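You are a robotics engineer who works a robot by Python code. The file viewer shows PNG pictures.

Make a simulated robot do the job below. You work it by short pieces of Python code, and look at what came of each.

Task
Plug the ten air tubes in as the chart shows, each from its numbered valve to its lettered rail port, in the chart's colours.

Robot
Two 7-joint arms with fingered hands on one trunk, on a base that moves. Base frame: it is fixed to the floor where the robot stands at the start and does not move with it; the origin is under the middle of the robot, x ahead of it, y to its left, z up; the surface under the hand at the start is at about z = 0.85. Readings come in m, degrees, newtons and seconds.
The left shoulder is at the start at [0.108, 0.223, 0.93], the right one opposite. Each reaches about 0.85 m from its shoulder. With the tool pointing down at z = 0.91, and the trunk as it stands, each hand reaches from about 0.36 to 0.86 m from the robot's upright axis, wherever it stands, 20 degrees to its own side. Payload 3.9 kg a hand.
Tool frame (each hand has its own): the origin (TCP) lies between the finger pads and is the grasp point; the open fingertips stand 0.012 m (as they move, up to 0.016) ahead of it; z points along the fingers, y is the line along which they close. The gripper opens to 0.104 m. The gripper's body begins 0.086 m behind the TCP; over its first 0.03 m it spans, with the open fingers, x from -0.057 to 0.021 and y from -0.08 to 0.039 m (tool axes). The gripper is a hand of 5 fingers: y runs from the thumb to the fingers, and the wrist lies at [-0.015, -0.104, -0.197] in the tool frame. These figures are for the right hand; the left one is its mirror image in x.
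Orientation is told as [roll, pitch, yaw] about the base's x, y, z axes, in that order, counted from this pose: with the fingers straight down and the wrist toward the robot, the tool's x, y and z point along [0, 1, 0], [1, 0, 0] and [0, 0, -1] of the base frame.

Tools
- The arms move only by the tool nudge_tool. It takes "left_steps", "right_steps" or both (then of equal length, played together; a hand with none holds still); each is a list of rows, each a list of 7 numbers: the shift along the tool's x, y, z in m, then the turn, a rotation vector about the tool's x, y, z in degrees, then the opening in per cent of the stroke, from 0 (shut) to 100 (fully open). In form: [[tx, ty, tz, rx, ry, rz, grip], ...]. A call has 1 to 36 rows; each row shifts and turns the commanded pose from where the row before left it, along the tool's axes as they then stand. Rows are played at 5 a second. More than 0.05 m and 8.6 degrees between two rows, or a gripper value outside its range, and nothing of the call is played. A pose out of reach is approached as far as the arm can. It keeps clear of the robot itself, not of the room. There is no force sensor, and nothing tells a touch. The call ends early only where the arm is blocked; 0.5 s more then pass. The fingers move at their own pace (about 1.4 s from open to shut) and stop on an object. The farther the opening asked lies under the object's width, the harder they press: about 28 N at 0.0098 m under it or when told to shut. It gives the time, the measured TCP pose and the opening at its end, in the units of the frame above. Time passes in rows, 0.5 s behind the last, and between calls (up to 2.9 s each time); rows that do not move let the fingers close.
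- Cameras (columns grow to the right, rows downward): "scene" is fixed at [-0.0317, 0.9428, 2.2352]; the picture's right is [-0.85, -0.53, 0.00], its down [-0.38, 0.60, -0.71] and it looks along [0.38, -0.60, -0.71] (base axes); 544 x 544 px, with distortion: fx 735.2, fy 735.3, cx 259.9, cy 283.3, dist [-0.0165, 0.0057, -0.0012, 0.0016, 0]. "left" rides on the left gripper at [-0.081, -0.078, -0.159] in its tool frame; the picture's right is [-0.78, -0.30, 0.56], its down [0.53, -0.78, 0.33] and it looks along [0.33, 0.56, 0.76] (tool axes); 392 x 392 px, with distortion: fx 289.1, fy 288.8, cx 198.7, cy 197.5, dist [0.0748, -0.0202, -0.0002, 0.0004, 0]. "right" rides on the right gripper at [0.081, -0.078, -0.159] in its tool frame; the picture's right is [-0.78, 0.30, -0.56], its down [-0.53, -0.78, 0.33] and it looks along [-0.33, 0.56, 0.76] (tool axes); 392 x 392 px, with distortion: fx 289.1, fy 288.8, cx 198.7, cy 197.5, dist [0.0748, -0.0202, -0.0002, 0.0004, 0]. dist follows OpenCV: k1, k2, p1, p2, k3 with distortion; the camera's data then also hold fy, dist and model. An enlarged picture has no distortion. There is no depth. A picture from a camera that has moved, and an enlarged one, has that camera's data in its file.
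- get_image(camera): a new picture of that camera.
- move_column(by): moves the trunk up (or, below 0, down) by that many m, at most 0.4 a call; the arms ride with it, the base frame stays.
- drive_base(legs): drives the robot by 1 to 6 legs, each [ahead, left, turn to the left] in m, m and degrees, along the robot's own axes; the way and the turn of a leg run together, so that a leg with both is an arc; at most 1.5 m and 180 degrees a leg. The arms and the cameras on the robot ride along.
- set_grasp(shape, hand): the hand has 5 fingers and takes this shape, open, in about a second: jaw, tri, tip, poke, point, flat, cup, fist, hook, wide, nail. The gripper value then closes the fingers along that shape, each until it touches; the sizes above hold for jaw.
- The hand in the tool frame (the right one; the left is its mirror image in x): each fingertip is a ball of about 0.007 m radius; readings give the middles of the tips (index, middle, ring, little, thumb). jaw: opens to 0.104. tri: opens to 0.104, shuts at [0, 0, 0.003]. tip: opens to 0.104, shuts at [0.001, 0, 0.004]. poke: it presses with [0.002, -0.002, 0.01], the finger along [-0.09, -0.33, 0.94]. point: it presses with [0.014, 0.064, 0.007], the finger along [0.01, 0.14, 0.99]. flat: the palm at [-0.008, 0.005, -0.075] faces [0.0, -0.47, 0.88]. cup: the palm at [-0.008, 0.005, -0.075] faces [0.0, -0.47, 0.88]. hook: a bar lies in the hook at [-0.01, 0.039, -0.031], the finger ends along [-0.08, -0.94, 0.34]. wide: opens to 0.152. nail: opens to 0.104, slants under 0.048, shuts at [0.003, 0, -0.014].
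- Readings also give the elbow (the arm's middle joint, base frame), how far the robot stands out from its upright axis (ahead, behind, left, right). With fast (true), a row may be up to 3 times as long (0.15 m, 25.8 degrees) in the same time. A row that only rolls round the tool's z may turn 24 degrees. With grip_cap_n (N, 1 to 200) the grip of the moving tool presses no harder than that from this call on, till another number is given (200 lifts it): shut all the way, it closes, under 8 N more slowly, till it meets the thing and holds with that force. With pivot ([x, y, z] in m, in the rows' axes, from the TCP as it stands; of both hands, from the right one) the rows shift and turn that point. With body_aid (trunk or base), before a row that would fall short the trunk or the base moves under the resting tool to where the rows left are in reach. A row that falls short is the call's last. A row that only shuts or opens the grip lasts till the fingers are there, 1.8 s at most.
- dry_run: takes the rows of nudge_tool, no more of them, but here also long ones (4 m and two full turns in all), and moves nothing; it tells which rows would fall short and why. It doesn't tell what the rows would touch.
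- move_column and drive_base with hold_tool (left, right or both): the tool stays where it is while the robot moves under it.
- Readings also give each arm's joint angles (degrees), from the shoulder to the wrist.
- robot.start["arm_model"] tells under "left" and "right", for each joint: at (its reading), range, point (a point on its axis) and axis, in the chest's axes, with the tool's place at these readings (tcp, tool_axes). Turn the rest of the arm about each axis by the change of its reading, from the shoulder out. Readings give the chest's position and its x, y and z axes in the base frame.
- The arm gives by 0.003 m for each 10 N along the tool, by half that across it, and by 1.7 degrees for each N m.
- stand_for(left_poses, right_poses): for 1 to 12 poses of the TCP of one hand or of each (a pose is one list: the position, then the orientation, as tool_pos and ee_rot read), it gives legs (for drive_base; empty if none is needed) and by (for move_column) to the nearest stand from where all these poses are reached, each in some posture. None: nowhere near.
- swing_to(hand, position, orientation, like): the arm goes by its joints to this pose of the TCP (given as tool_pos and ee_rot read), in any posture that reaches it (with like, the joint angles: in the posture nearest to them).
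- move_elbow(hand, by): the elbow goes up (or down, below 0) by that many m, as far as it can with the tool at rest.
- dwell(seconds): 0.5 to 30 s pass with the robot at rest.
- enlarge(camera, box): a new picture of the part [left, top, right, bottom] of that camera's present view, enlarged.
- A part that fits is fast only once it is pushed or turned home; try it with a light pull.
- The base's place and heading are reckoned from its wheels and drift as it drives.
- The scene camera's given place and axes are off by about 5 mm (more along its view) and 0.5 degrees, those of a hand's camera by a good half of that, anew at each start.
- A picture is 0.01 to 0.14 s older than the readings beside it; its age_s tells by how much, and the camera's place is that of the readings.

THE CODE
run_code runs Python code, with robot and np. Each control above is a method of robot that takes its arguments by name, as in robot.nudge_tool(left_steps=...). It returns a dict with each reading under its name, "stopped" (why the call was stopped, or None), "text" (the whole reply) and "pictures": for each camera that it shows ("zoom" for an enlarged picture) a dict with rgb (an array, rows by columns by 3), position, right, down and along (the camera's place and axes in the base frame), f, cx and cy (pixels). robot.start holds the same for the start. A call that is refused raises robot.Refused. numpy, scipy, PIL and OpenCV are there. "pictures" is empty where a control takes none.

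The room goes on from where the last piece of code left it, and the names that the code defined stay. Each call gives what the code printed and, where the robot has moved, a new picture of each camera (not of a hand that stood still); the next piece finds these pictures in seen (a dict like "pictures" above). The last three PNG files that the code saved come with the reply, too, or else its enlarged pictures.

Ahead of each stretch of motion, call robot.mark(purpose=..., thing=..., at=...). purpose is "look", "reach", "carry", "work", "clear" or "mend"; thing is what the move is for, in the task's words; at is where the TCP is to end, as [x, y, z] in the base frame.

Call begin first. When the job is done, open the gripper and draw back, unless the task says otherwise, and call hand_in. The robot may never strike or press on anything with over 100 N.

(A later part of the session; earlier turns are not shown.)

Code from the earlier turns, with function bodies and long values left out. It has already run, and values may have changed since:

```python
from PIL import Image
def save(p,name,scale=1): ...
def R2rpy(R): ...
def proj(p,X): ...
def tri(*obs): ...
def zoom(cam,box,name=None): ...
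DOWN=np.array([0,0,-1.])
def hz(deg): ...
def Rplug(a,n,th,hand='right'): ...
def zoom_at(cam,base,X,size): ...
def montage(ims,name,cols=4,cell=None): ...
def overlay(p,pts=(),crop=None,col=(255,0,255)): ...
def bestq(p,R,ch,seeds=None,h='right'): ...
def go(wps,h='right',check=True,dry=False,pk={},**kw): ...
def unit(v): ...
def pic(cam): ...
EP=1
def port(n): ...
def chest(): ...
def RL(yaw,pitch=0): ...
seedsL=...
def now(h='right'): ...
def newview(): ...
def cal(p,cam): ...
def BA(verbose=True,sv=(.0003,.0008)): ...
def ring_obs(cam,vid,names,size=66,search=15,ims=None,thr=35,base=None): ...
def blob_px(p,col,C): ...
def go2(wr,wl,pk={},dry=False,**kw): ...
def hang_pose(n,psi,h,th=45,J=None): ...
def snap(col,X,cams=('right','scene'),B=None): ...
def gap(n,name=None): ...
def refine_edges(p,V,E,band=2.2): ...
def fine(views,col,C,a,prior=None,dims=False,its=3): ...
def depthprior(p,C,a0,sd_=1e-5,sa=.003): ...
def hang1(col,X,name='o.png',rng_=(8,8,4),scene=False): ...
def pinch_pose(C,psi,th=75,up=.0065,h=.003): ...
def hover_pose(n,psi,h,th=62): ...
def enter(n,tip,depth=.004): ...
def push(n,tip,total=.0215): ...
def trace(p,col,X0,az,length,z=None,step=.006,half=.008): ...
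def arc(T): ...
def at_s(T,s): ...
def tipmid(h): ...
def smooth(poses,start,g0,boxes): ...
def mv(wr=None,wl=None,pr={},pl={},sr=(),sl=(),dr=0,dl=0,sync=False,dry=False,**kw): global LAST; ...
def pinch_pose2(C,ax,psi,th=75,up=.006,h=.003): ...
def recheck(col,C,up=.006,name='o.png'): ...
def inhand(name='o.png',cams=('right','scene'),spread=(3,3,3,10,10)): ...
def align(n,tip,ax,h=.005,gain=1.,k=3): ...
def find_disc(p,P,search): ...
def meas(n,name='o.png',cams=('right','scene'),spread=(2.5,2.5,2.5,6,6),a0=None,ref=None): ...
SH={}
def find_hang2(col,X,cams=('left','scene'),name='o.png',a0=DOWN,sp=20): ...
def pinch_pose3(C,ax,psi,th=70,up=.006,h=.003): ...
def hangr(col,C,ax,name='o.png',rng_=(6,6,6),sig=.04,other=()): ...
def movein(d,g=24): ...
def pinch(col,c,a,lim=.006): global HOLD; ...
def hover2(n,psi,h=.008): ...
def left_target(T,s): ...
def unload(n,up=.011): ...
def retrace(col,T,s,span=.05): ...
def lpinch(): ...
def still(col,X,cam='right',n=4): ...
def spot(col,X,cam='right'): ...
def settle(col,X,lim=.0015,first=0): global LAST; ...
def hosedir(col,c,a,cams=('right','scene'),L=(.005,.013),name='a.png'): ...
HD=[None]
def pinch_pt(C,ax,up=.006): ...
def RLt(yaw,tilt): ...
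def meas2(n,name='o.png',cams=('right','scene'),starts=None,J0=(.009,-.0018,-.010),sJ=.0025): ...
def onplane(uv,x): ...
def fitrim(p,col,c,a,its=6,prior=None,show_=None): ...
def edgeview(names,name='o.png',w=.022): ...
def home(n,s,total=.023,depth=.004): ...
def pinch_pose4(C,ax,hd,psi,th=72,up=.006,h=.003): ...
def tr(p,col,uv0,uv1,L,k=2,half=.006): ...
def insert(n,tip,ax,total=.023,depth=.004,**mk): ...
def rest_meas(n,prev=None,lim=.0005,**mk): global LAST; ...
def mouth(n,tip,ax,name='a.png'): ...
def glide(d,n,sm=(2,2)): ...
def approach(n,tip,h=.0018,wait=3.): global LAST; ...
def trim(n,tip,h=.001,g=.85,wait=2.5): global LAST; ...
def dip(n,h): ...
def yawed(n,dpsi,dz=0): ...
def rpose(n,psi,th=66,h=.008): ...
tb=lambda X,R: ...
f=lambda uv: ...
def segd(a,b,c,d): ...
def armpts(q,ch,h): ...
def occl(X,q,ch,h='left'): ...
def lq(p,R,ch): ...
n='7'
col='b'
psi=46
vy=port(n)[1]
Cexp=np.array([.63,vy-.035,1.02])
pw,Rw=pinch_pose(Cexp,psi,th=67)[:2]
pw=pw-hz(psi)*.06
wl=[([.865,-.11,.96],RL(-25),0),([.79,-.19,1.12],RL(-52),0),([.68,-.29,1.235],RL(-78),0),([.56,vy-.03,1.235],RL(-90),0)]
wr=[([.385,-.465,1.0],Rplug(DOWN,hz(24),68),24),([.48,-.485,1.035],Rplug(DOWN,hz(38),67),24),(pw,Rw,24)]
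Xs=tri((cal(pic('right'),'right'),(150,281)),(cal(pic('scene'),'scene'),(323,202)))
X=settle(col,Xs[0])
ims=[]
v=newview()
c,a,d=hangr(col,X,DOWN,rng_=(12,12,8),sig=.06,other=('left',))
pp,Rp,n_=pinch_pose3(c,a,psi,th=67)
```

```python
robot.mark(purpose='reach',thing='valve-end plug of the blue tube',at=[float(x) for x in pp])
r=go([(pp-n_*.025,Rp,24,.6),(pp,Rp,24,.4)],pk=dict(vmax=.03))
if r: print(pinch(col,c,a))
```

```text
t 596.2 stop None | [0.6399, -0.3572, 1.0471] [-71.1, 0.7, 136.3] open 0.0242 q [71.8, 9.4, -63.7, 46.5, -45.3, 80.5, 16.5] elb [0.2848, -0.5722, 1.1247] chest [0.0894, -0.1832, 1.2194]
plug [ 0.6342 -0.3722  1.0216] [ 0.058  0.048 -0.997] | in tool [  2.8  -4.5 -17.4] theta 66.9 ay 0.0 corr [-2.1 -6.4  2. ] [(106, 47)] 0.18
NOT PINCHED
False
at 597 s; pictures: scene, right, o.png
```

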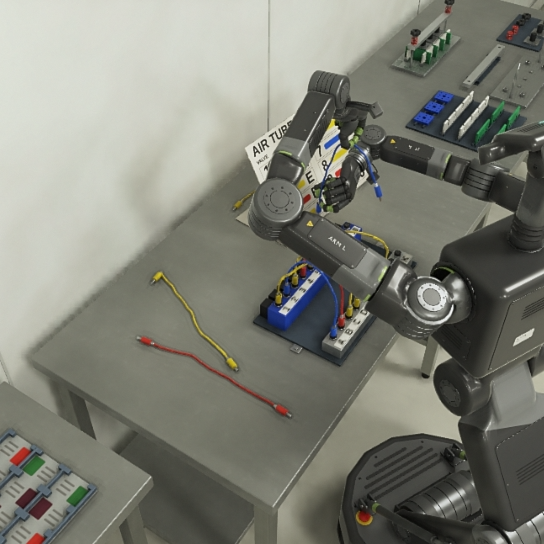

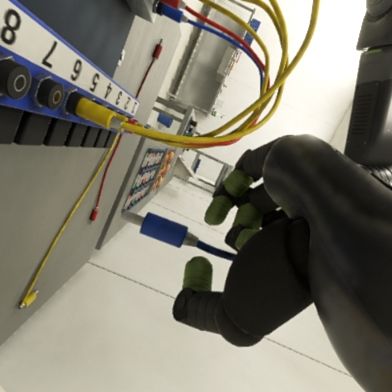

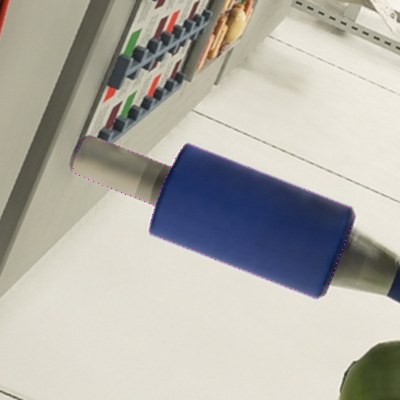

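```python
print(now()[0]);print(pinch(col,c,a,lim=.009))
```

```text
[ 0.6414 -0.358   1.0466]
plug [ 0.6358 -0.3713  1.0218] [ 0.051  0.    -0.999] | in tool [  1.6  -4.2 -14.7] theta 69.1 ay -0.02 corr [-0.3 -4.1  2.3] [(106, 54)] 0.08
t 598.8 stop None | [0.6397, -0.3633, 1.0493] [-71.3, 0.7, 136.1] open 0.0001 q [72.1, 9.7, -63.6, 46.2, -45.2, 81.0, 16.5] elb [0.2855, -0.5725, 1.1239] chest [0.0892, -0.1834, 1.2194]
[0.0042, 0.0053, -0.012] [0.0023, -0.0097, -0.0139]
lean [-1.1  5.7] a_tool [0.921 0.093 0.379] theta 67.6 J [ 8.7 -0.9 -8.9] [(105, 52)] 0.15
True
at 599 s; pictures: scene, right, o.png, a.png
```

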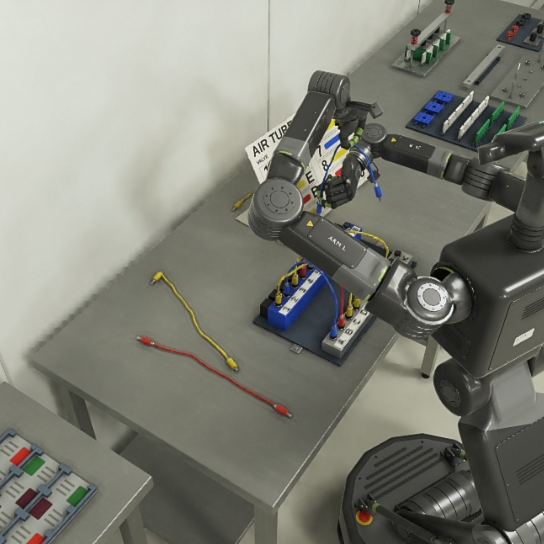

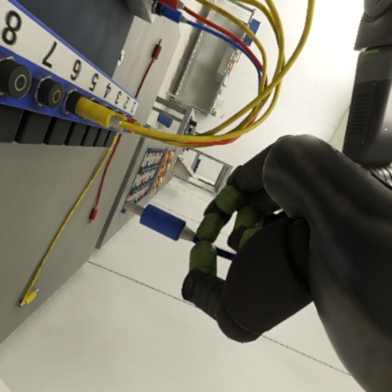

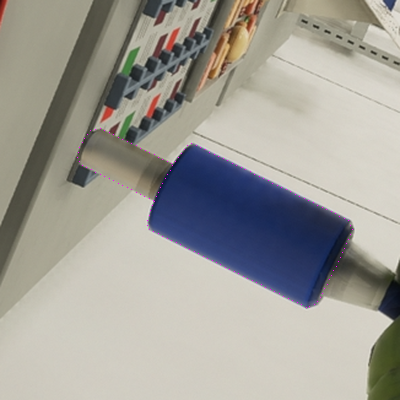

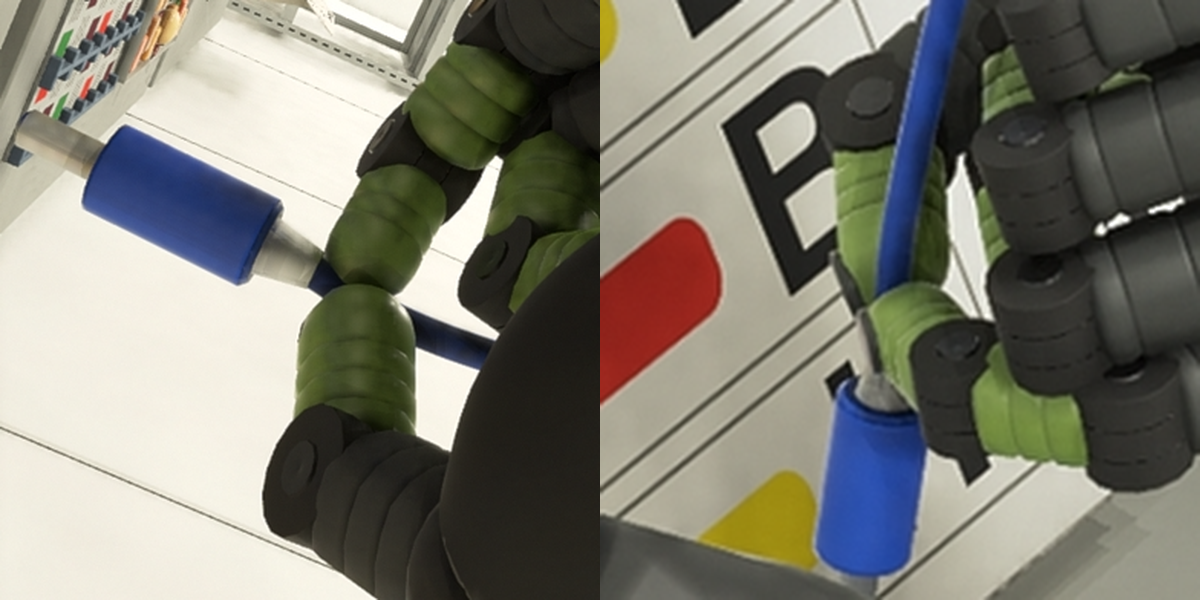

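```python
print('B',tri((cal(pic('left'),'left'),(360,230)),(cal(pic('scene'),'scene'),(378,192))))
ph,Rh=hover2(n,psi);print(ph,R2rpy(Rh));t,R=now()
robot.mark(purpose='carry',thing='blue tube plug to valve 7',at=[float(x) for x in ph])
r=mv([(ph+[.008,-.008,.022],Rh,0,.6),(ph,Rh,0,.3)],[([.52,-.295,1.14],RL(-90),0)],pr=dict(vmax=.02),pl=dict(vmax=.02),sync=True,sr=(3,2),sl=(3,2))
LAST=robot.dwell(seconds=1.5)
print(occl(port(n),LAST['left_joint angles'],chest()))
tip,ax,t,R=meas(n,spread=(3,3,3,8,8));mouth(n,tip,ax)
```

```text
B (array([ 0.4788, -0.3648,  1.1424]), [0.0007, 0.0007])
[ 0.5987 -0.3321  0.9857] [-67.636    5.3051 136.    ]
12 rows
t 602.2 stop None | [0.599, -0.3323, 0.9861] [-67.9, 5.1, 136.0] open 0.0001 q [64.3, 16.2, -67.9, 64.3, -51.2, 69.4, 18.5] elb [0.247, -0.5937, 1.0885] chest [0.0883, -0.1816, 1.2248]
t 602.2 stop None | [0.5195, -0.2955, 1.1425] [0.0, -0.1, -89.9] open 0.0002 q [106.9, 48.6, -88.3, 113.1, 103.5, -61.4, 2.8] elb [0.5241, 0.1095, 1.2929] chest [0.0883, -0.1816, 1.2248]
[np.float64(-0.004), np.float64(0.059), np.float64(0.112)]
tip-port mm [ 1.46 -4.78  8.48] lean deg [ 0.9 -3.9] J [ 9.4 -1.5 -8.6] ring shift [([0.62, -0.2], 56), (None, 21)] [(102, 54), (58, 26)] 0.52
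at 604 s; pictures: scene, right, left, o.png, a.png
```

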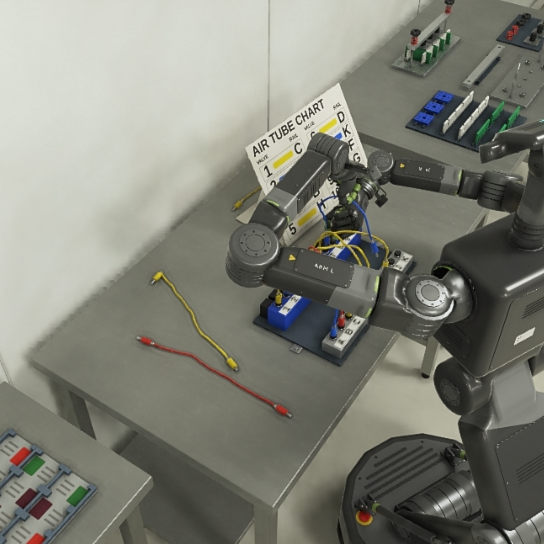

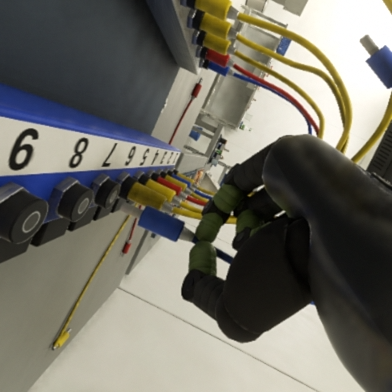

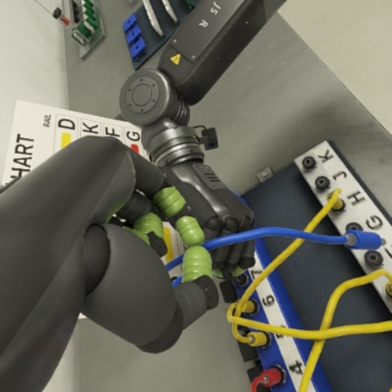

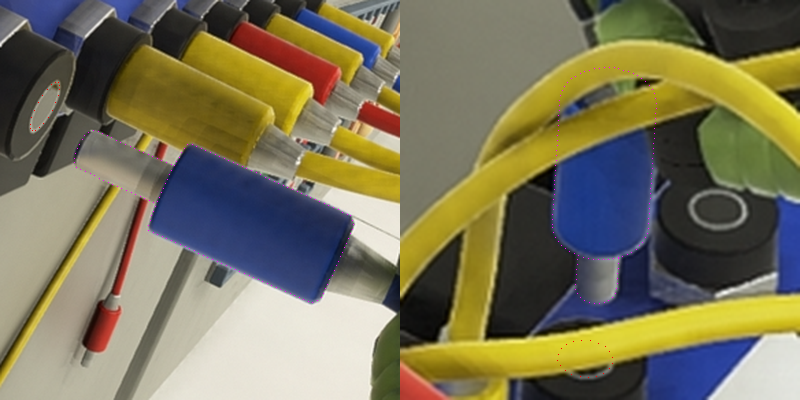

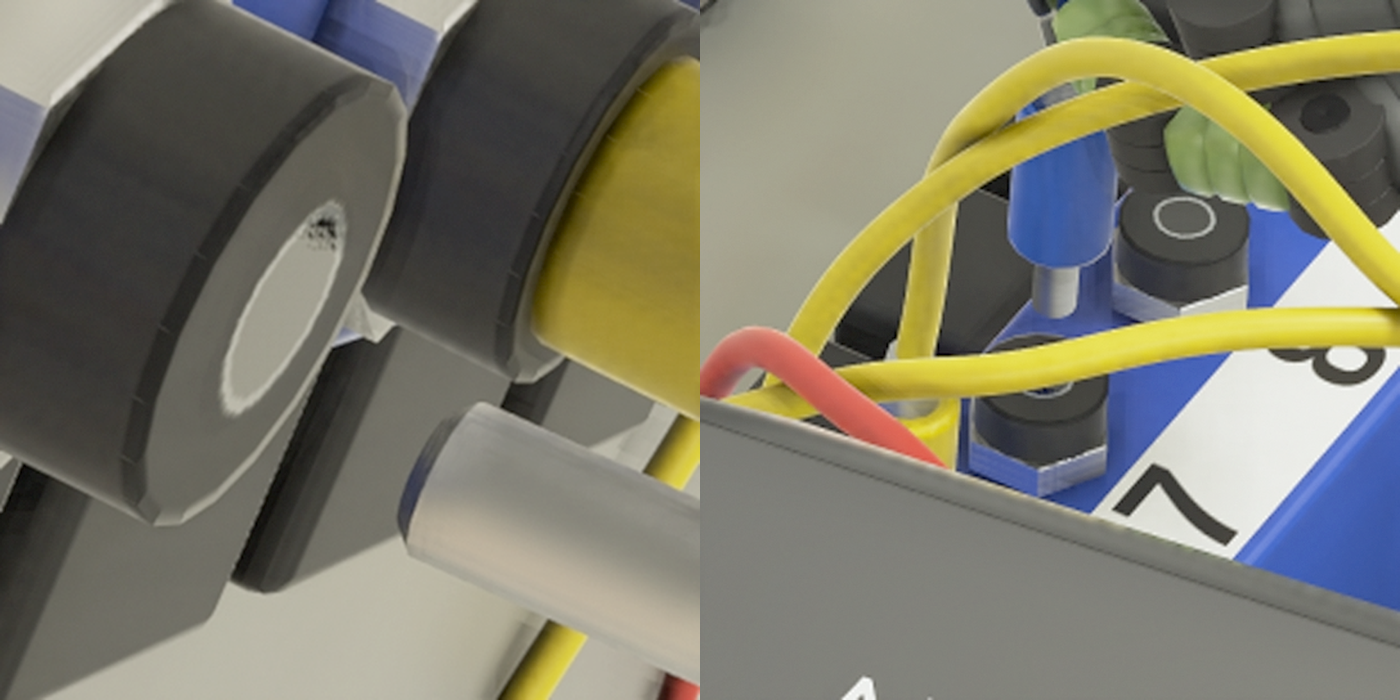

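```python
def sceneshift(m,n):
    P=port(m);p=cal(zoom_at('scene',cal(pic('scene'),'scene'),P,90),'scene');px=p['f']/((P-p['position'])@p['along'])/1e3;uv,scv=find_disc(p,P,1.5*px);d=(uv-proj(p,P))/px;print(m,d,scv)
    if scv>25:SH['scene',n,EP]=d
sceneshift('8','7');tip,ax,t,R=meas(n,spread=(2,2,2,4,4))
robot.mark(purpose='work',thing='blue tube plug into valve 7',at=[float(x) for x in t+port(n)-tip-[0,0,.0134]])
align(n,tip,ax,h=.002,gain=.8,k=4);LAST=robot.dwell(seconds=3.)
tip,ax,t,R=meas(n,spread=(2,2,2,4,4));mouth(n,tip,ax)
```

```text
8 [-0.0444  0.0146] 46.629631941952745
tip-port mm [ 1.45 -4.55  8.57] lean deg [ 1.1 -3.1] J [ 9.4 -1.7 -9.1] ring shift [([0.6, -0.14], 55), ([-0.04, 0.01], 22)] [(105, 50), (56, 27)] 0.53
t 605.6 stop None | [0.5974, -0.3309, 0.9803] [-68.9, 2.7, 136.0] open 0.0001 q [63.0, 15.5, -67.2, 62.6, -49.8, 70.1, 17.5] elb [0.2487, -0.5919, 1.0806] chest [0.0883, -0.1816, 1.2248]
tip-port mm [-0.8   2.4   2.04] lean deg [-0.7  1. ] J [ 8.4 -1.5 -8.7] ring shift [([0.01, -0.53], 41), ([-0.04, 0.01], 24)] [(106, 57), (53, 15)] 0.57
at 609 s; pictures: scene, right, o.png, a.png
```

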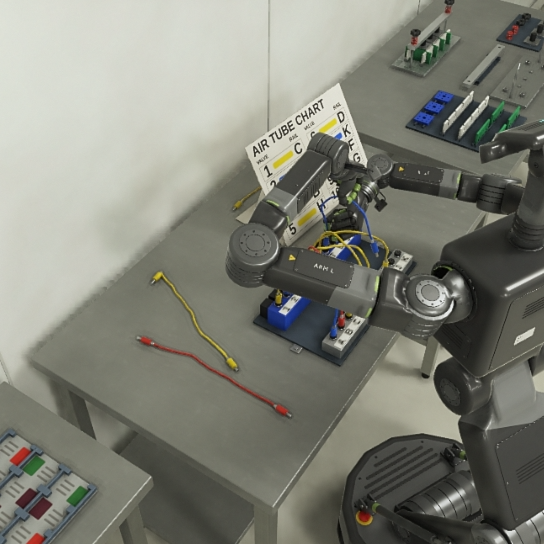

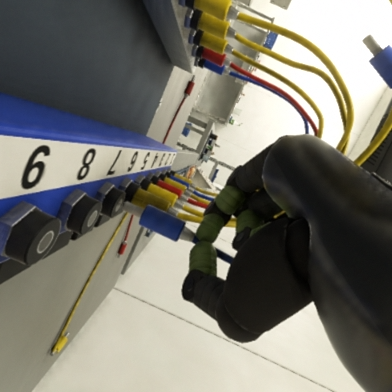

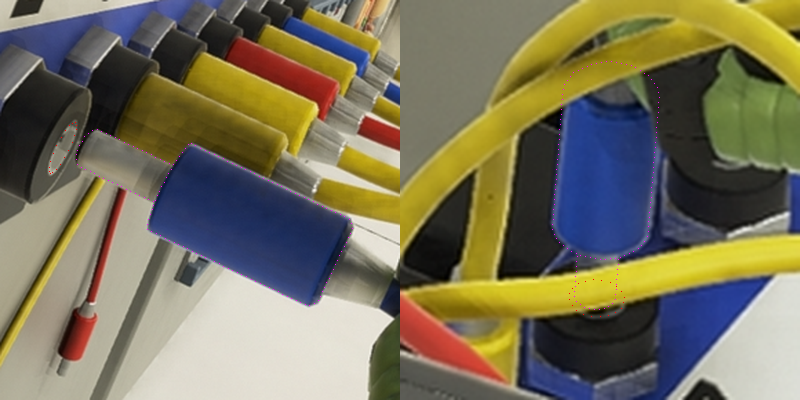

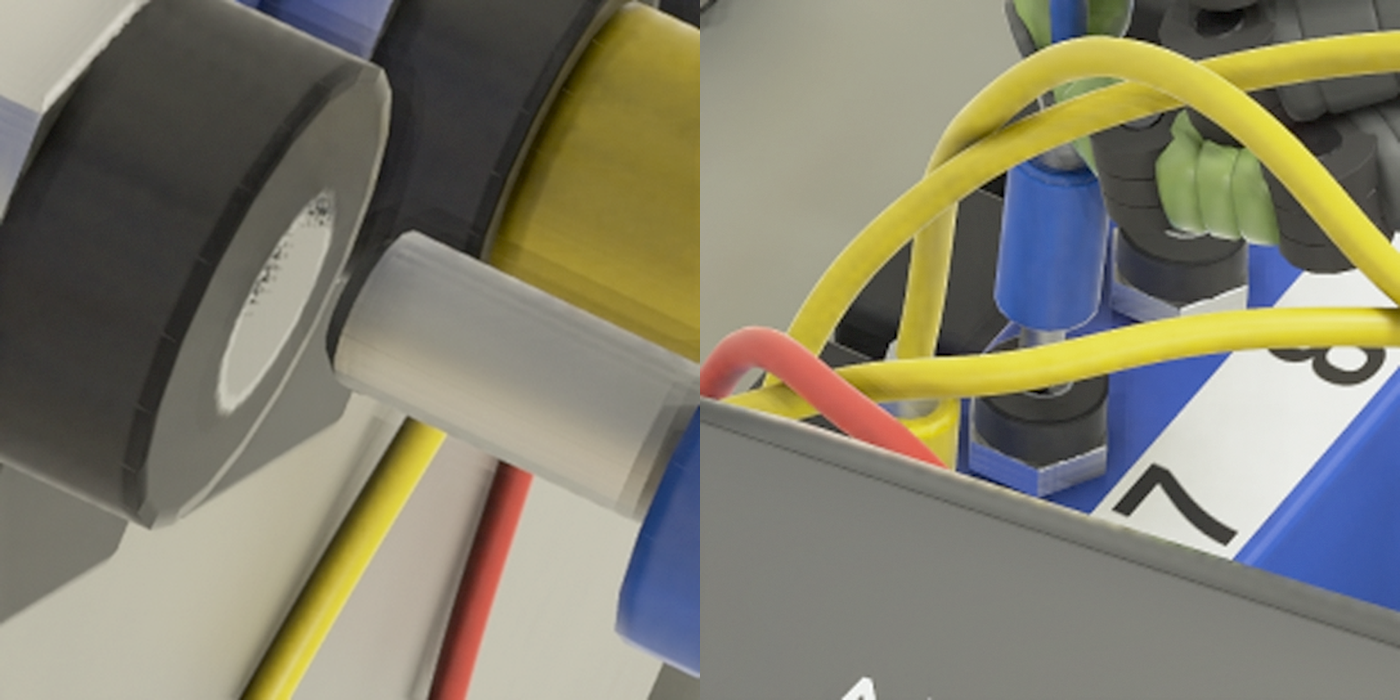

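```python
LAST=robot.dwell(seconds=.6)
tip1,ax1,t,R=meas(n,spread=(2,2,2,4,4))
if np.linalg.norm(tip1-tip)<.0008: tip,ax=trim(n,(tip+tip1)/2,h=.0012,g=.8)
```

```text
tip-port mm [-0.84  2.17  1.99] lean deg [-0.8  0.5] J [ 8.4 -1.4 -8.5] ring shift [([0.04, -0.54], 39), ([-0.04, 0.01], 22)] [(106, 58), (55, 11)] 0.58
t 609.9 stop None | [0.5983, -0.3327, 0.9797] [-68.9, 2.7, 136.0] open 0.0001 q [63.0, 15.6, -67.1, 62.4, -49.8, 70.4, 17.3] elb [0.2487, -0.5919, 1.0806] chest [0.0882, -0.1816, 1.2248]
tip-port mm [-0.25  0.3   1.4 ] lean deg [-0.6  1.4] J [  7.7  -0.2 -10.4] ring shift [([-1.8, 0.64], 37), ([-0.04, 0.01], 24)] [(104, 56), (64, 17)] 0.8
at 613 s; pictures: scene, o.png, a.png
```

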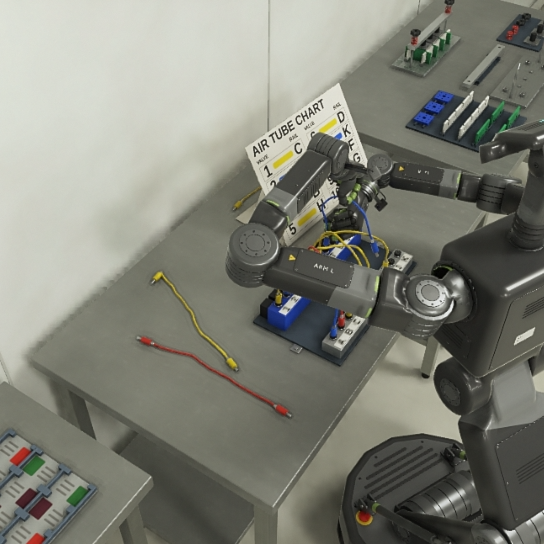

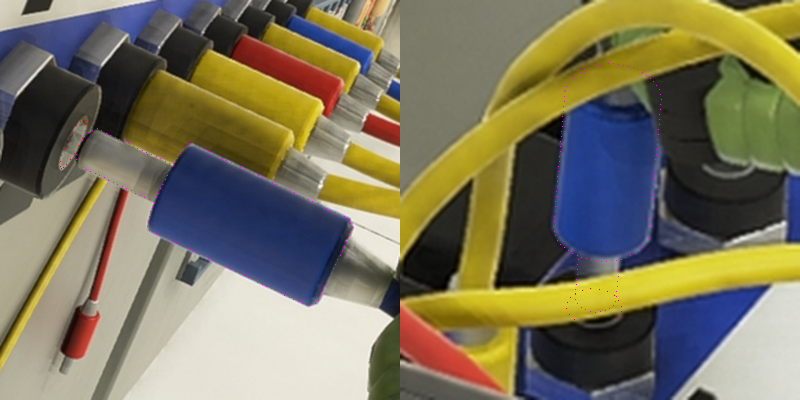

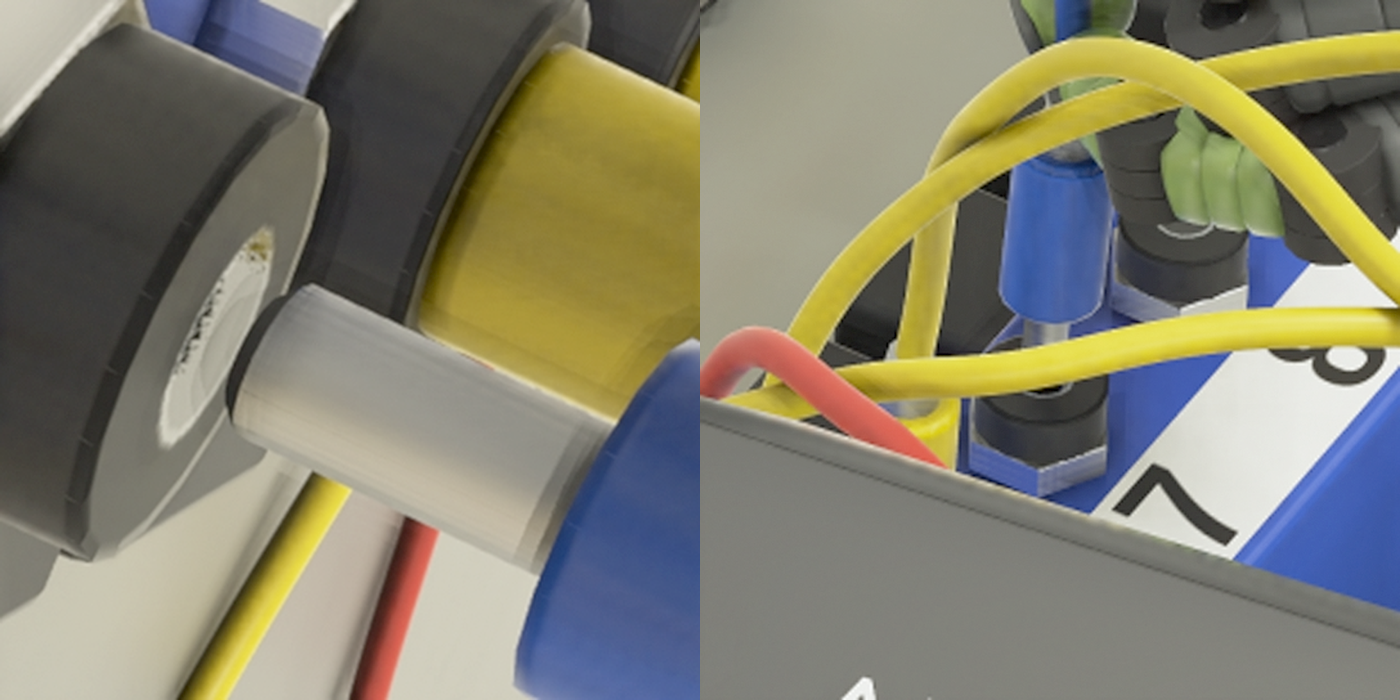

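```python
dip(n,.0014)
```

```text
t 613.2 stop None | [0.5982, -0.3332, 0.9753] [-68.9, 2.7, 136.0] open 0.0001 q [62.6, 15.3, -67.2, 61.6, -49.8, 70.5, 16.6] elb [0.2478, -0.5894, 1.0812] chest [0.0881, -0.1815, 1.2248]
at 613 s; pictures: scene, right, b.png
```

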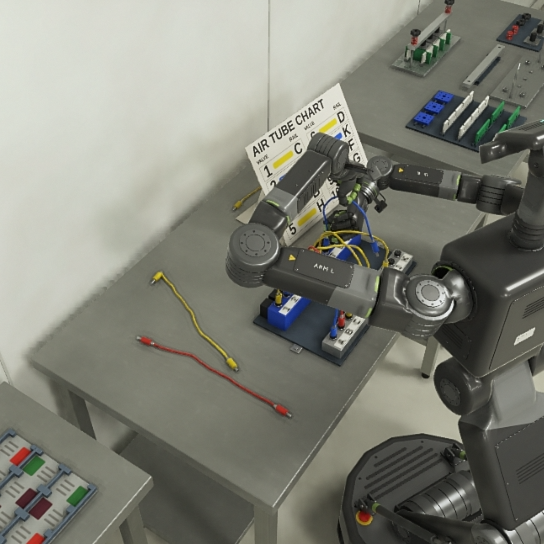

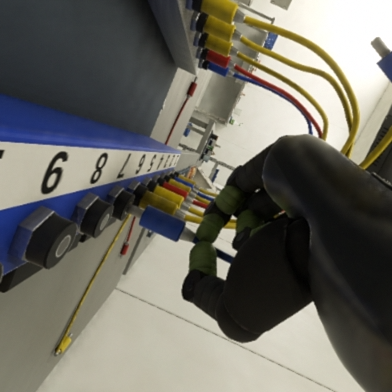

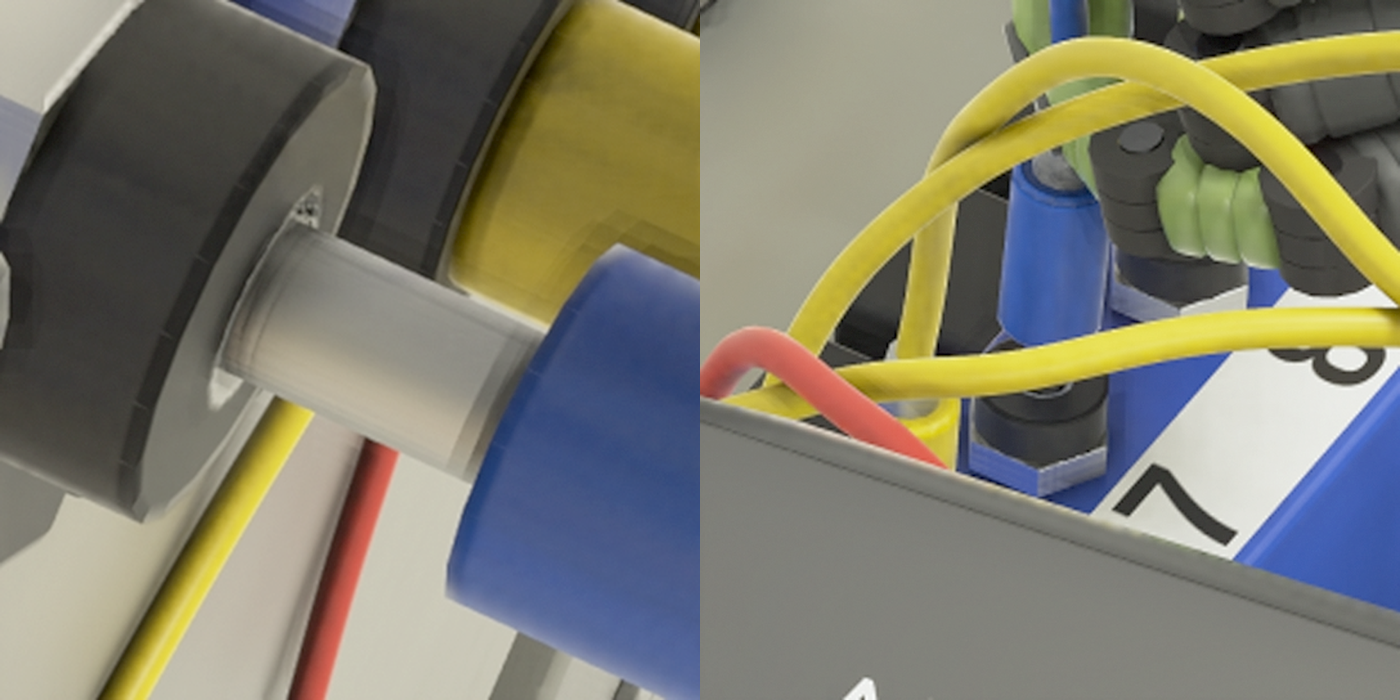

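```python
print(cal(pic('right'),'right')['position'],port('10'))
home(n,[-.0004,.0008],total=.0232,depth=.003);print(cal(pic('right'),'right')['position'])
```

```text
[ 0.5353 -0.5123  0.9601] [ 0.5884 -0.4551  0.9245]
t 615.4 stop None | [0.5984, -0.33, 0.96] [-69.1, 2.9, 135.9] open 0.0001 q [61.5, 14.4, -67.4, 59.6, -50.0, 70.7, 14.3] elb [0.2505, -0.5829, 1.0747] chest [0.0861, -0.1819, 1.2248]
[ 0.5348 -0.5095  0.945 ]
at 616 s; pictures: scene, right, a.png
```

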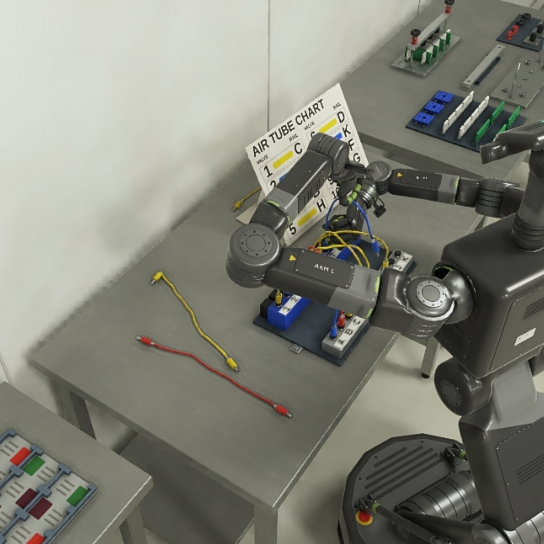

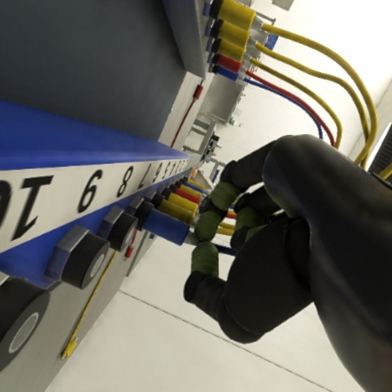

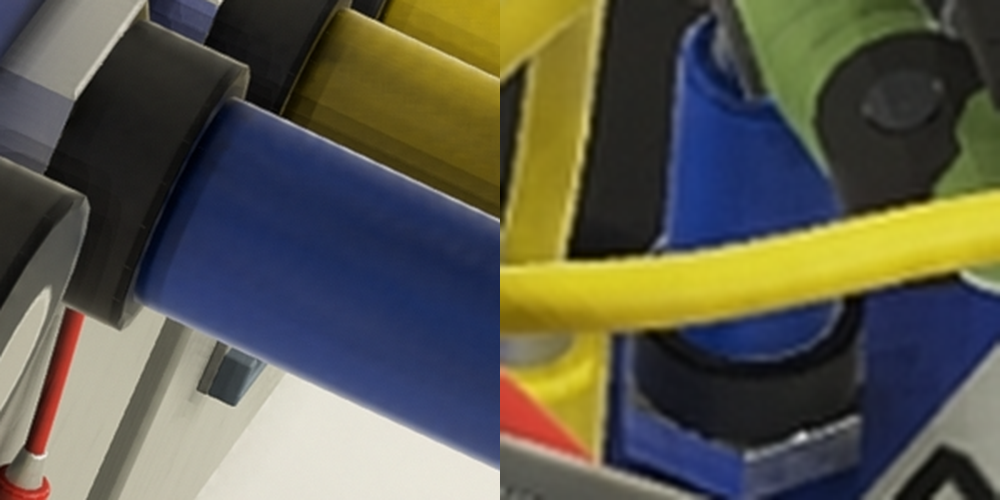

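```python
unload(n,.010)
Bp=tri((cal(pic('left'),'left'),blob_px(cal(pic('left'),'left'),'b',np.array([.44,-.29,1.05]))),(cal(pic('scene'),'scene'),(375,247)));print(Bp);save(pic('left'),'o.png',2)
```

```text
t 617.3 stop None | [0.5988, -0.332, 0.9625] [-68.7, 2.8, 135.8] open 0.0001 q [61.8, 14.7, -67.4, 60.4, -50.1, 70.6, 15.2] elb [0.2467, -0.5886, 1.0751] chest [0.0887, -0.1832, 1.225]
(array([ 0.4365, -0.2861,  1.0485]), [0.0009, 0.0009])
at 617 s; pictures: scene, a.png, o.png
```

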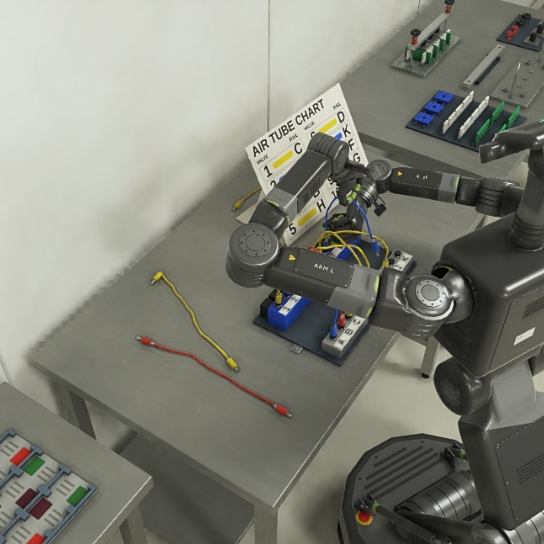

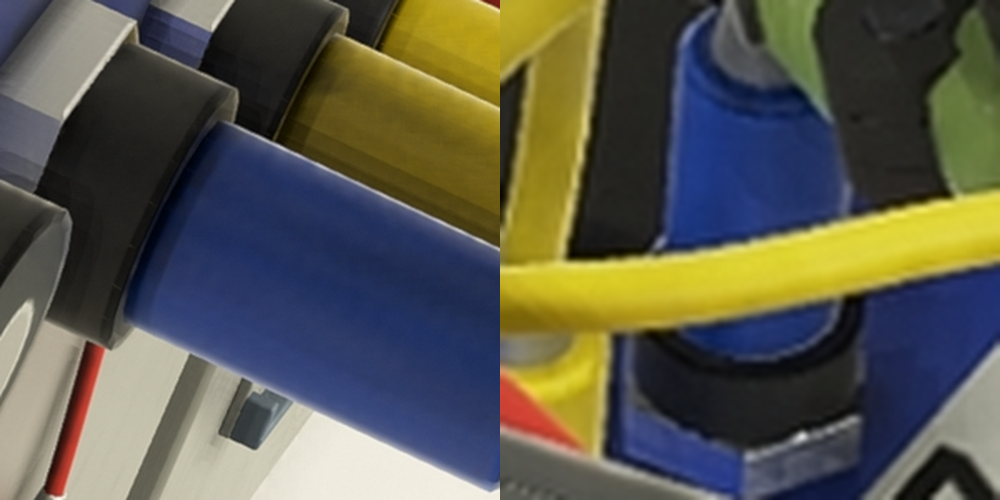

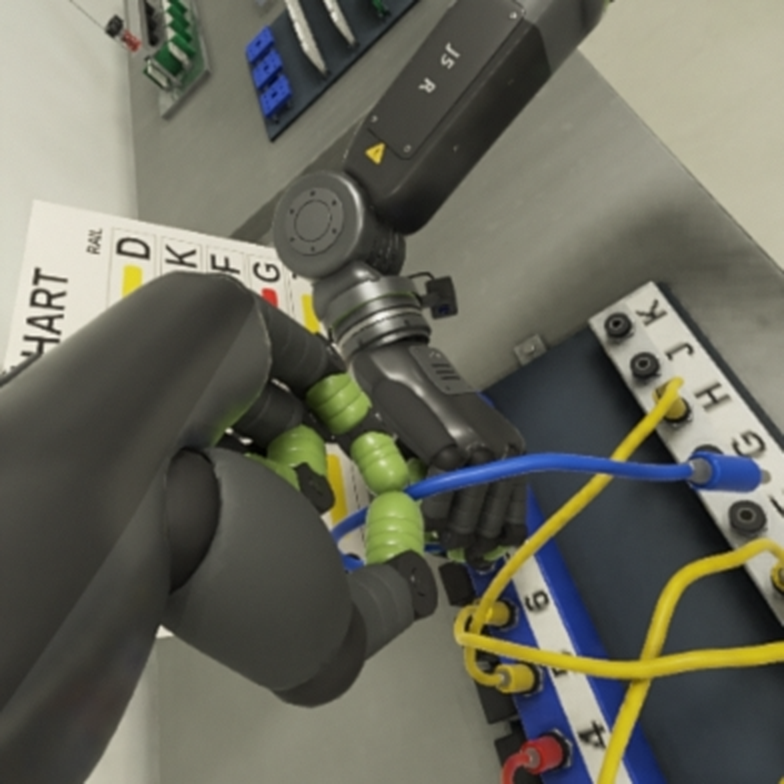

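```python
t,R=now();Cexp=np.array([.445,-.447,1.035]);hd=unit([-.45,-.15,-.88])
pw,Rw,nw=pinch_pose4(Cexp,DOWN,hd,30,th=74);HD[0]=None;pw=pw-hz(30)*.06;print(pw,R2rpy(Rw))
robot.mark(purpose='reach',thing='rail-end plug of the blue tube',at=[float(x) for x in pw])
wr=[(t-R[:,2]*.012+[0,0,.002],R,20,.3),(t-R[:,2]*.06+[0,0,.006],R,24),([.50,-.48,1.01],Rplug(DOWN,hz(42),68),24),([.42,-.52,1.04],Rplug(DOWN,hz(34),66),24),(pw,Rw,24)]
r=mv(wr,[([.518,-.35,1.142],RL(-75),0),([.52,-.405,1.127],RL(-60),0)],pr=dict(vmax=.028),pl=dict(vmax=.018),sl=(3,3),dl=-1)
```

```text
[ 0.4035 -0.4693  1.0576] [-46.2994  -6.1677 120.    ]
17 rows
t 621.9 stop None | [0.4011, -0.4713, 1.0573] [-46.7, -6.1, 120.2] open 0.024 q [66.4, 58.6, -63.5, 108.0, -46.1, 68.6, 58.0] elb [0.0541, -0.7173, 1.148] chest [0.0876, -0.1835, 1.2187]
t 621.9 stop None | [0.5171, -0.4036, 1.125] [0.2, -0.2, -60.0] open 0.0002 q [112.5, 27.6, -97.0, 106.7, 80.9, -62.4, 51.8] elb [0.5298, -0.0077, 1.3261] chest [0.0876, -0.1835, 1.2187]
at 622 s; pictures: scene, right, left
```

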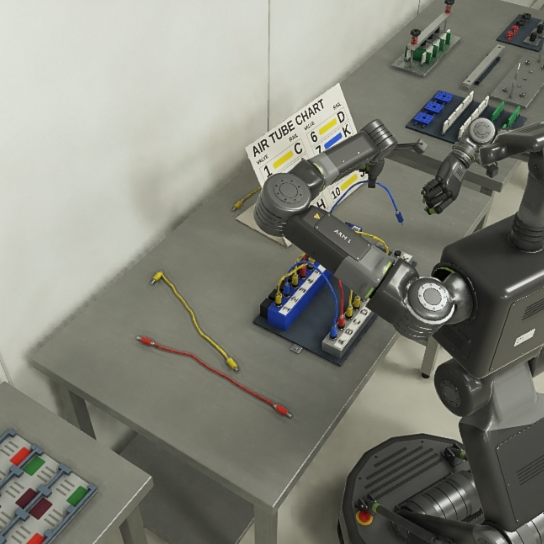

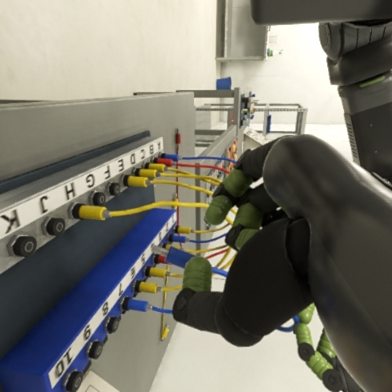

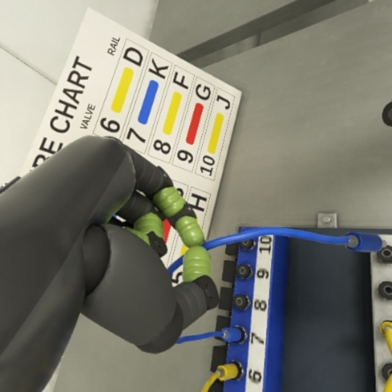

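```python
LAST=robot.dwell(seconds=2.5)
X0=tri((cal(pic('left'),'left'),blob_px(cal(pic('left'),'left'),'b',np.array([.44,-.41,1.035]))),(cal(pic('scene'),'scene'),(399,216)));print(X0)
c,a=find_hang2('b',X0[0],cams=('left','scene'),a0=unit([-.2,0,-1]))
save(pic('right'),'a.png',2)
```

```text
(array([ 0.4387, -0.4311,  1.0384]), [0.0019, 0.0019])
plug [ 0.4404 -0.4323  1.0367] [-0.3951 -0.1794 -0.9009] [(93, 23), (84, 18)] 0.55
at 625 s; pictures: scene, o.png, a.png
```

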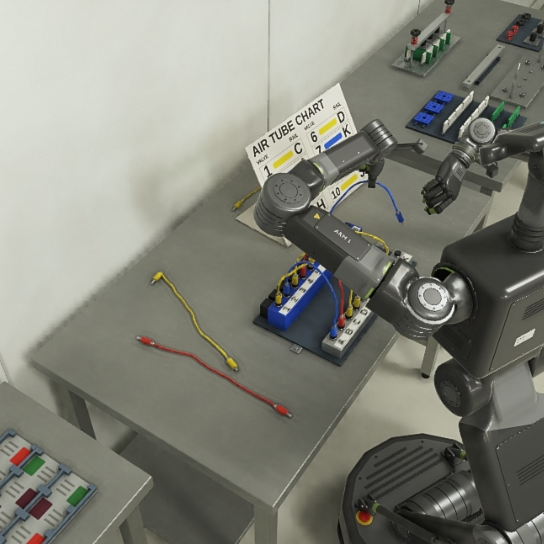

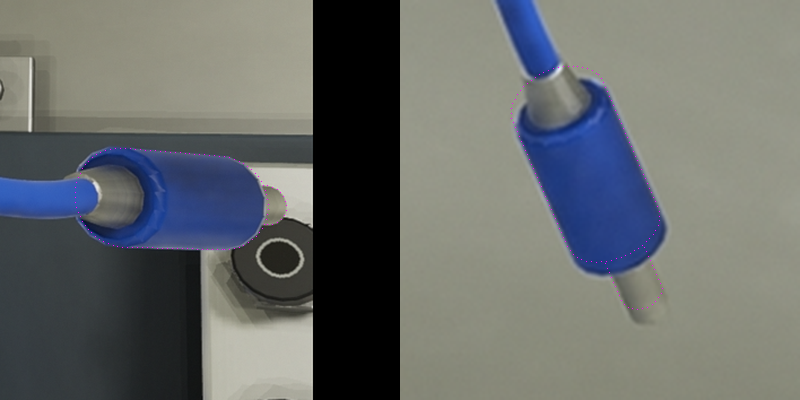

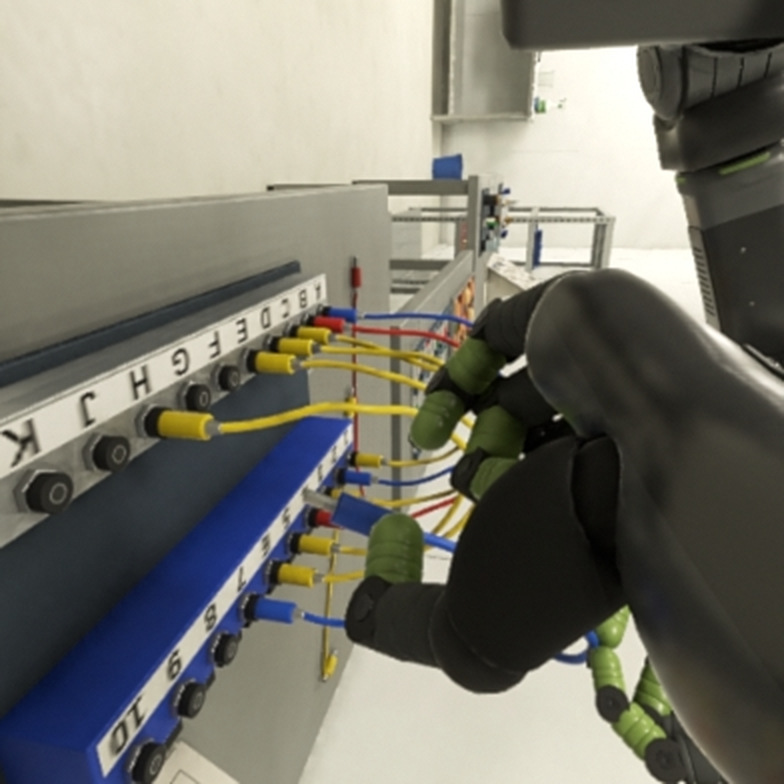

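```python
c=c+[0,0,-.001]
pp,Rp,n_=pinch_pose3(c,a,30,th=70);print(pp,R2rpy(Rp))
robot.mark(purpose='reach',thing='rail-end plug of the blue tube',at=[float(x) for x in pp])
r=go([(pp-n_*.025,Rp,24,.6),(pp,Rp,24,.4)],pk=dict(vmax=.03))
if r: print(pinch(col,c,a,lim=.007))
```

```text
[ 0.459  -0.4209  1.0552] [-44.4114  -2.681  120.    ]
t 626.9 stop None | [0.4605, -0.4205, 1.0578] [-44.6, -3.1, 120.1] open 0.024 q [71.9, 45.4, -67.6, 103.2, -54.9, 65.4, 66.9] elb [0.1322, -0.7009, 1.1467] chest [0.088, -0.1833, 1.2188]
plug [ 0.4401 -0.4317  1.0336] [-0.428 -0.202 -0.881] | in tool [ 6.7 -0.9 -7.9] theta 72.9 ay -0.01 corr [-1.   0.4 -5. ] [(55, 64)] 0.57
t 628.7 stop None | [0.4592, -0.4205, 1.0519] [-44.6, -3.0, 120.1] open 0.0 q [71.4, 45.6, -67.7, 103.5, -55.2, 65.1, 66.5] elb [0.129, -0.7021, 1.1459] chest [0.0881, -0.1833, 1.2188]
[0.004, 0.0035, -0.0133] [0.0023, -0.0109, -0.0153]
lean [-27.9  -3.6] a_tool [0.94  0.143 0.309] theta 71.8 J [ 8.5 -3.1 -7.4] [(77, 67)] 0.88
True
at 629 s; pictures: scene, right, o.png, a.png
```

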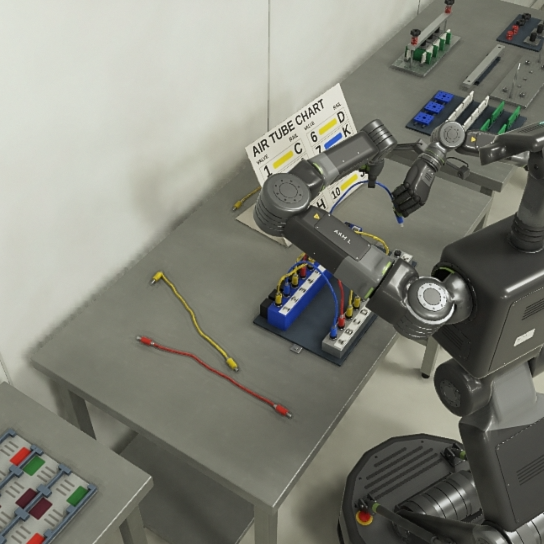

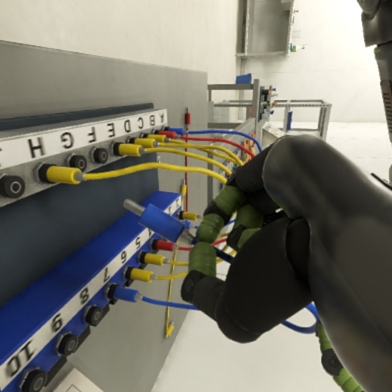

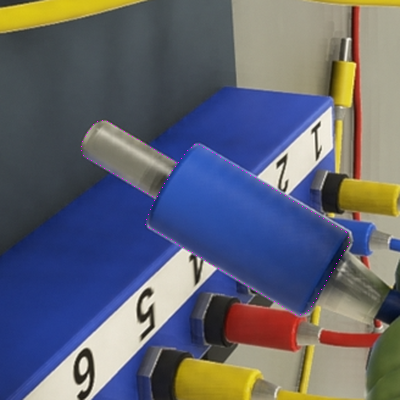

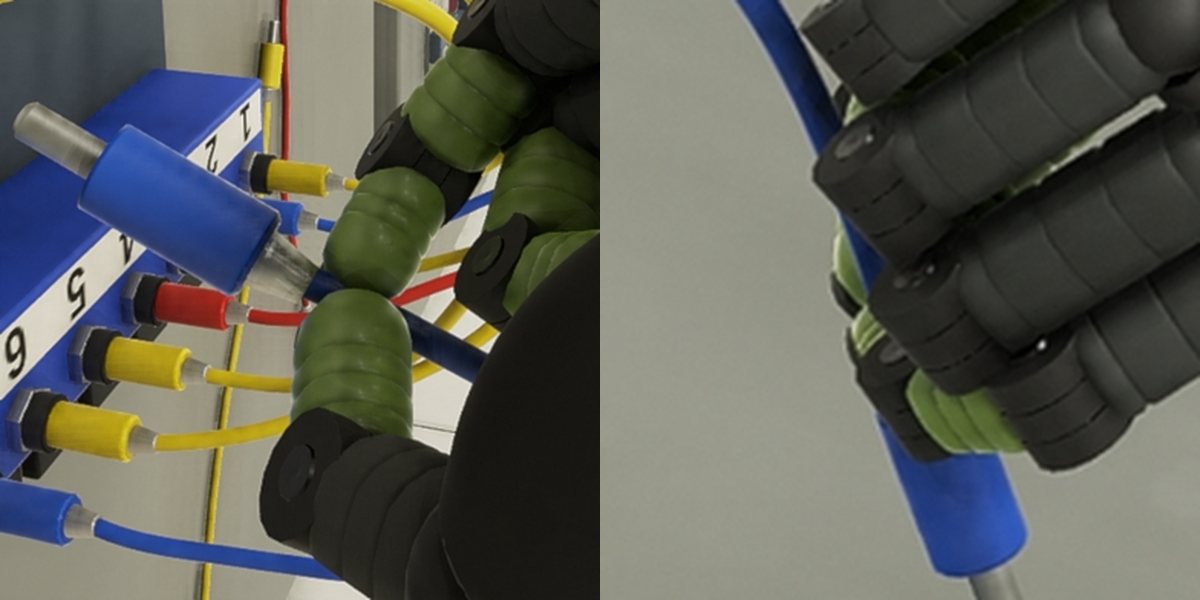

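```python
z2=cal(zoom('scene',[125,255,305,435]),'scene')
Ty2=trace(z2,'y',[.637,.077],-15,.345);Tr2=trace(z2,'r',[.476,.11],0,.335)
print(Ty2[::4].round(3));print(Tr2[::6].round(3))
overlay(z2,[proj(z2,Ty2),proj(z2,Tr2)]).resize((900,900),Image.LANCZOS).save('o.png')
for s in(.10,.115,.13):
    e,Rg,az=left_target(Ty2,s);r=bestq(e,Rg,chest(),seedsL,'left');print(s,e,az,r and (r[0].round(),r[1].round()))
```

```text
[]
[[0.476 0.108 0.853]
 [0.512 0.107 0.853]
 [0.548 0.106 0.853]
 [0.584 0.103 0.853]
 [0.62  0.1   0.853]
 [0.656 0.1   0.853]
 [0.692 0.094 0.853]
 [0.728 0.093 0.853]
 [0.762 0.103 0.853]
 [0.798 0.11  0.853]]
Traceback (most recent call last):
  File "code241", line 4, in <module>
    overlay(z2,[proj(z2,Ty2),proj(z2,Tr2)]).resize((900,900),Image.LANCZOS).save('o.png')
                ~~~~^^^^^^^^
  File "code3", line 18, in proj
    X=np.atleast_2d(X); c=(X-p['position'])@camR(p)
                           ~^~~~~~~~~~~~~~
ValueError: operands could not be broadcast together with shapes (1,0) (3,)
at 629 s; pictures: 2360_zoom.png
```

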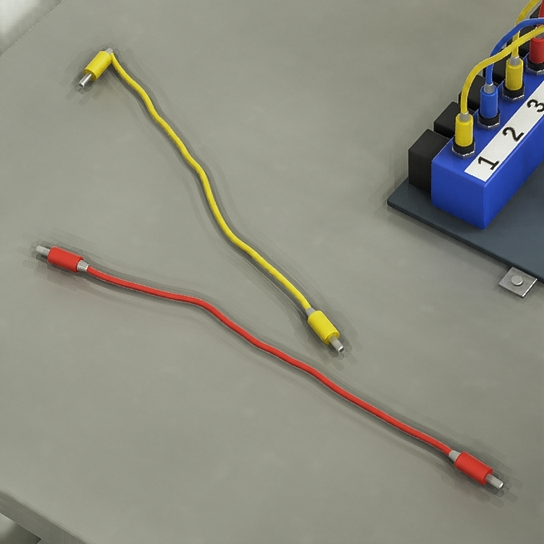

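```python
Ty2=tr(z2,'y',(308,309),(290,288),.34,k=1)
print(Ty2[::4].round(3),arc(Ty2)[-1])
for s in(.10,.115,.13):
    e,Rg,az=left_target(Ty2,s);r=bestq(e,Rg,chest(),seedsL,'left');print(s,e,az,r and (r[0].round(),r[1].round()))
    for yaw in(-90,-100):
        r=bestq(e,RL(yaw),chest(),seedsL,'left');print('   ',yaw,r and (r[0].round(),r[1].round()))
```

```text
[[ 0.646  0.047  0.853]
 [ 0.669  0.039  0.853]
 [ 0.692  0.032  0.853]
 [ 0.715  0.026  0.853]
 [ 0.738  0.02   0.853]
 [ 0.76   0.008  0.853]
 [ 0.779 -0.006  0.853]
 [ 0.797 -0.021  0.853]
 [ 0.819 -0.031  0.853]
 [ 0.841 -0.043  0.853]
 [ 0.863 -0.052  0.853]
 [ 0.884 -0.063  0.853]
 [ 0.905 -0.074  0.853]
 [ 0.928 -0.082  0.853]] 0.3318343949605263
0.1 [0.7439 0.0173 0.8424] -24.126944590424706 (np.float64(31.0), array([  70.,   51.,  -90.,   33.,  132.,  -84., -115.]))
    -90 (np.float64(40.0), array([ 58.,  62., -72.,  54., 124., -66., -88.]))
    -100 (np.float64(40.0), array([ 60.,  58., -72.,  46., 123., -75., -98.]))
0.115 [0.7567 0.0097 0.8424] -32.389716309268984 None
    -90 (np.float64(41.0), array([ 60.,  59., -72.,  49., 123., -68., -89.]))
    -100 (np.float64(38.0), array([ 62.,  54., -72.,  40., 122., -77., -99.]))
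0.13 [0.7689 0.0009 0.8424] -36.73298169857395 None
    -90 (np.float64(42.0), array([ 61.,  56., -72.,  44., 122., -69., -90.]))
    -100 (np.float64(31.0), array([  69.,   50.,  -87.,   33.,  133.,  -76., -103.]))
at 629 s; pictures: none, as the robot has not moved
```

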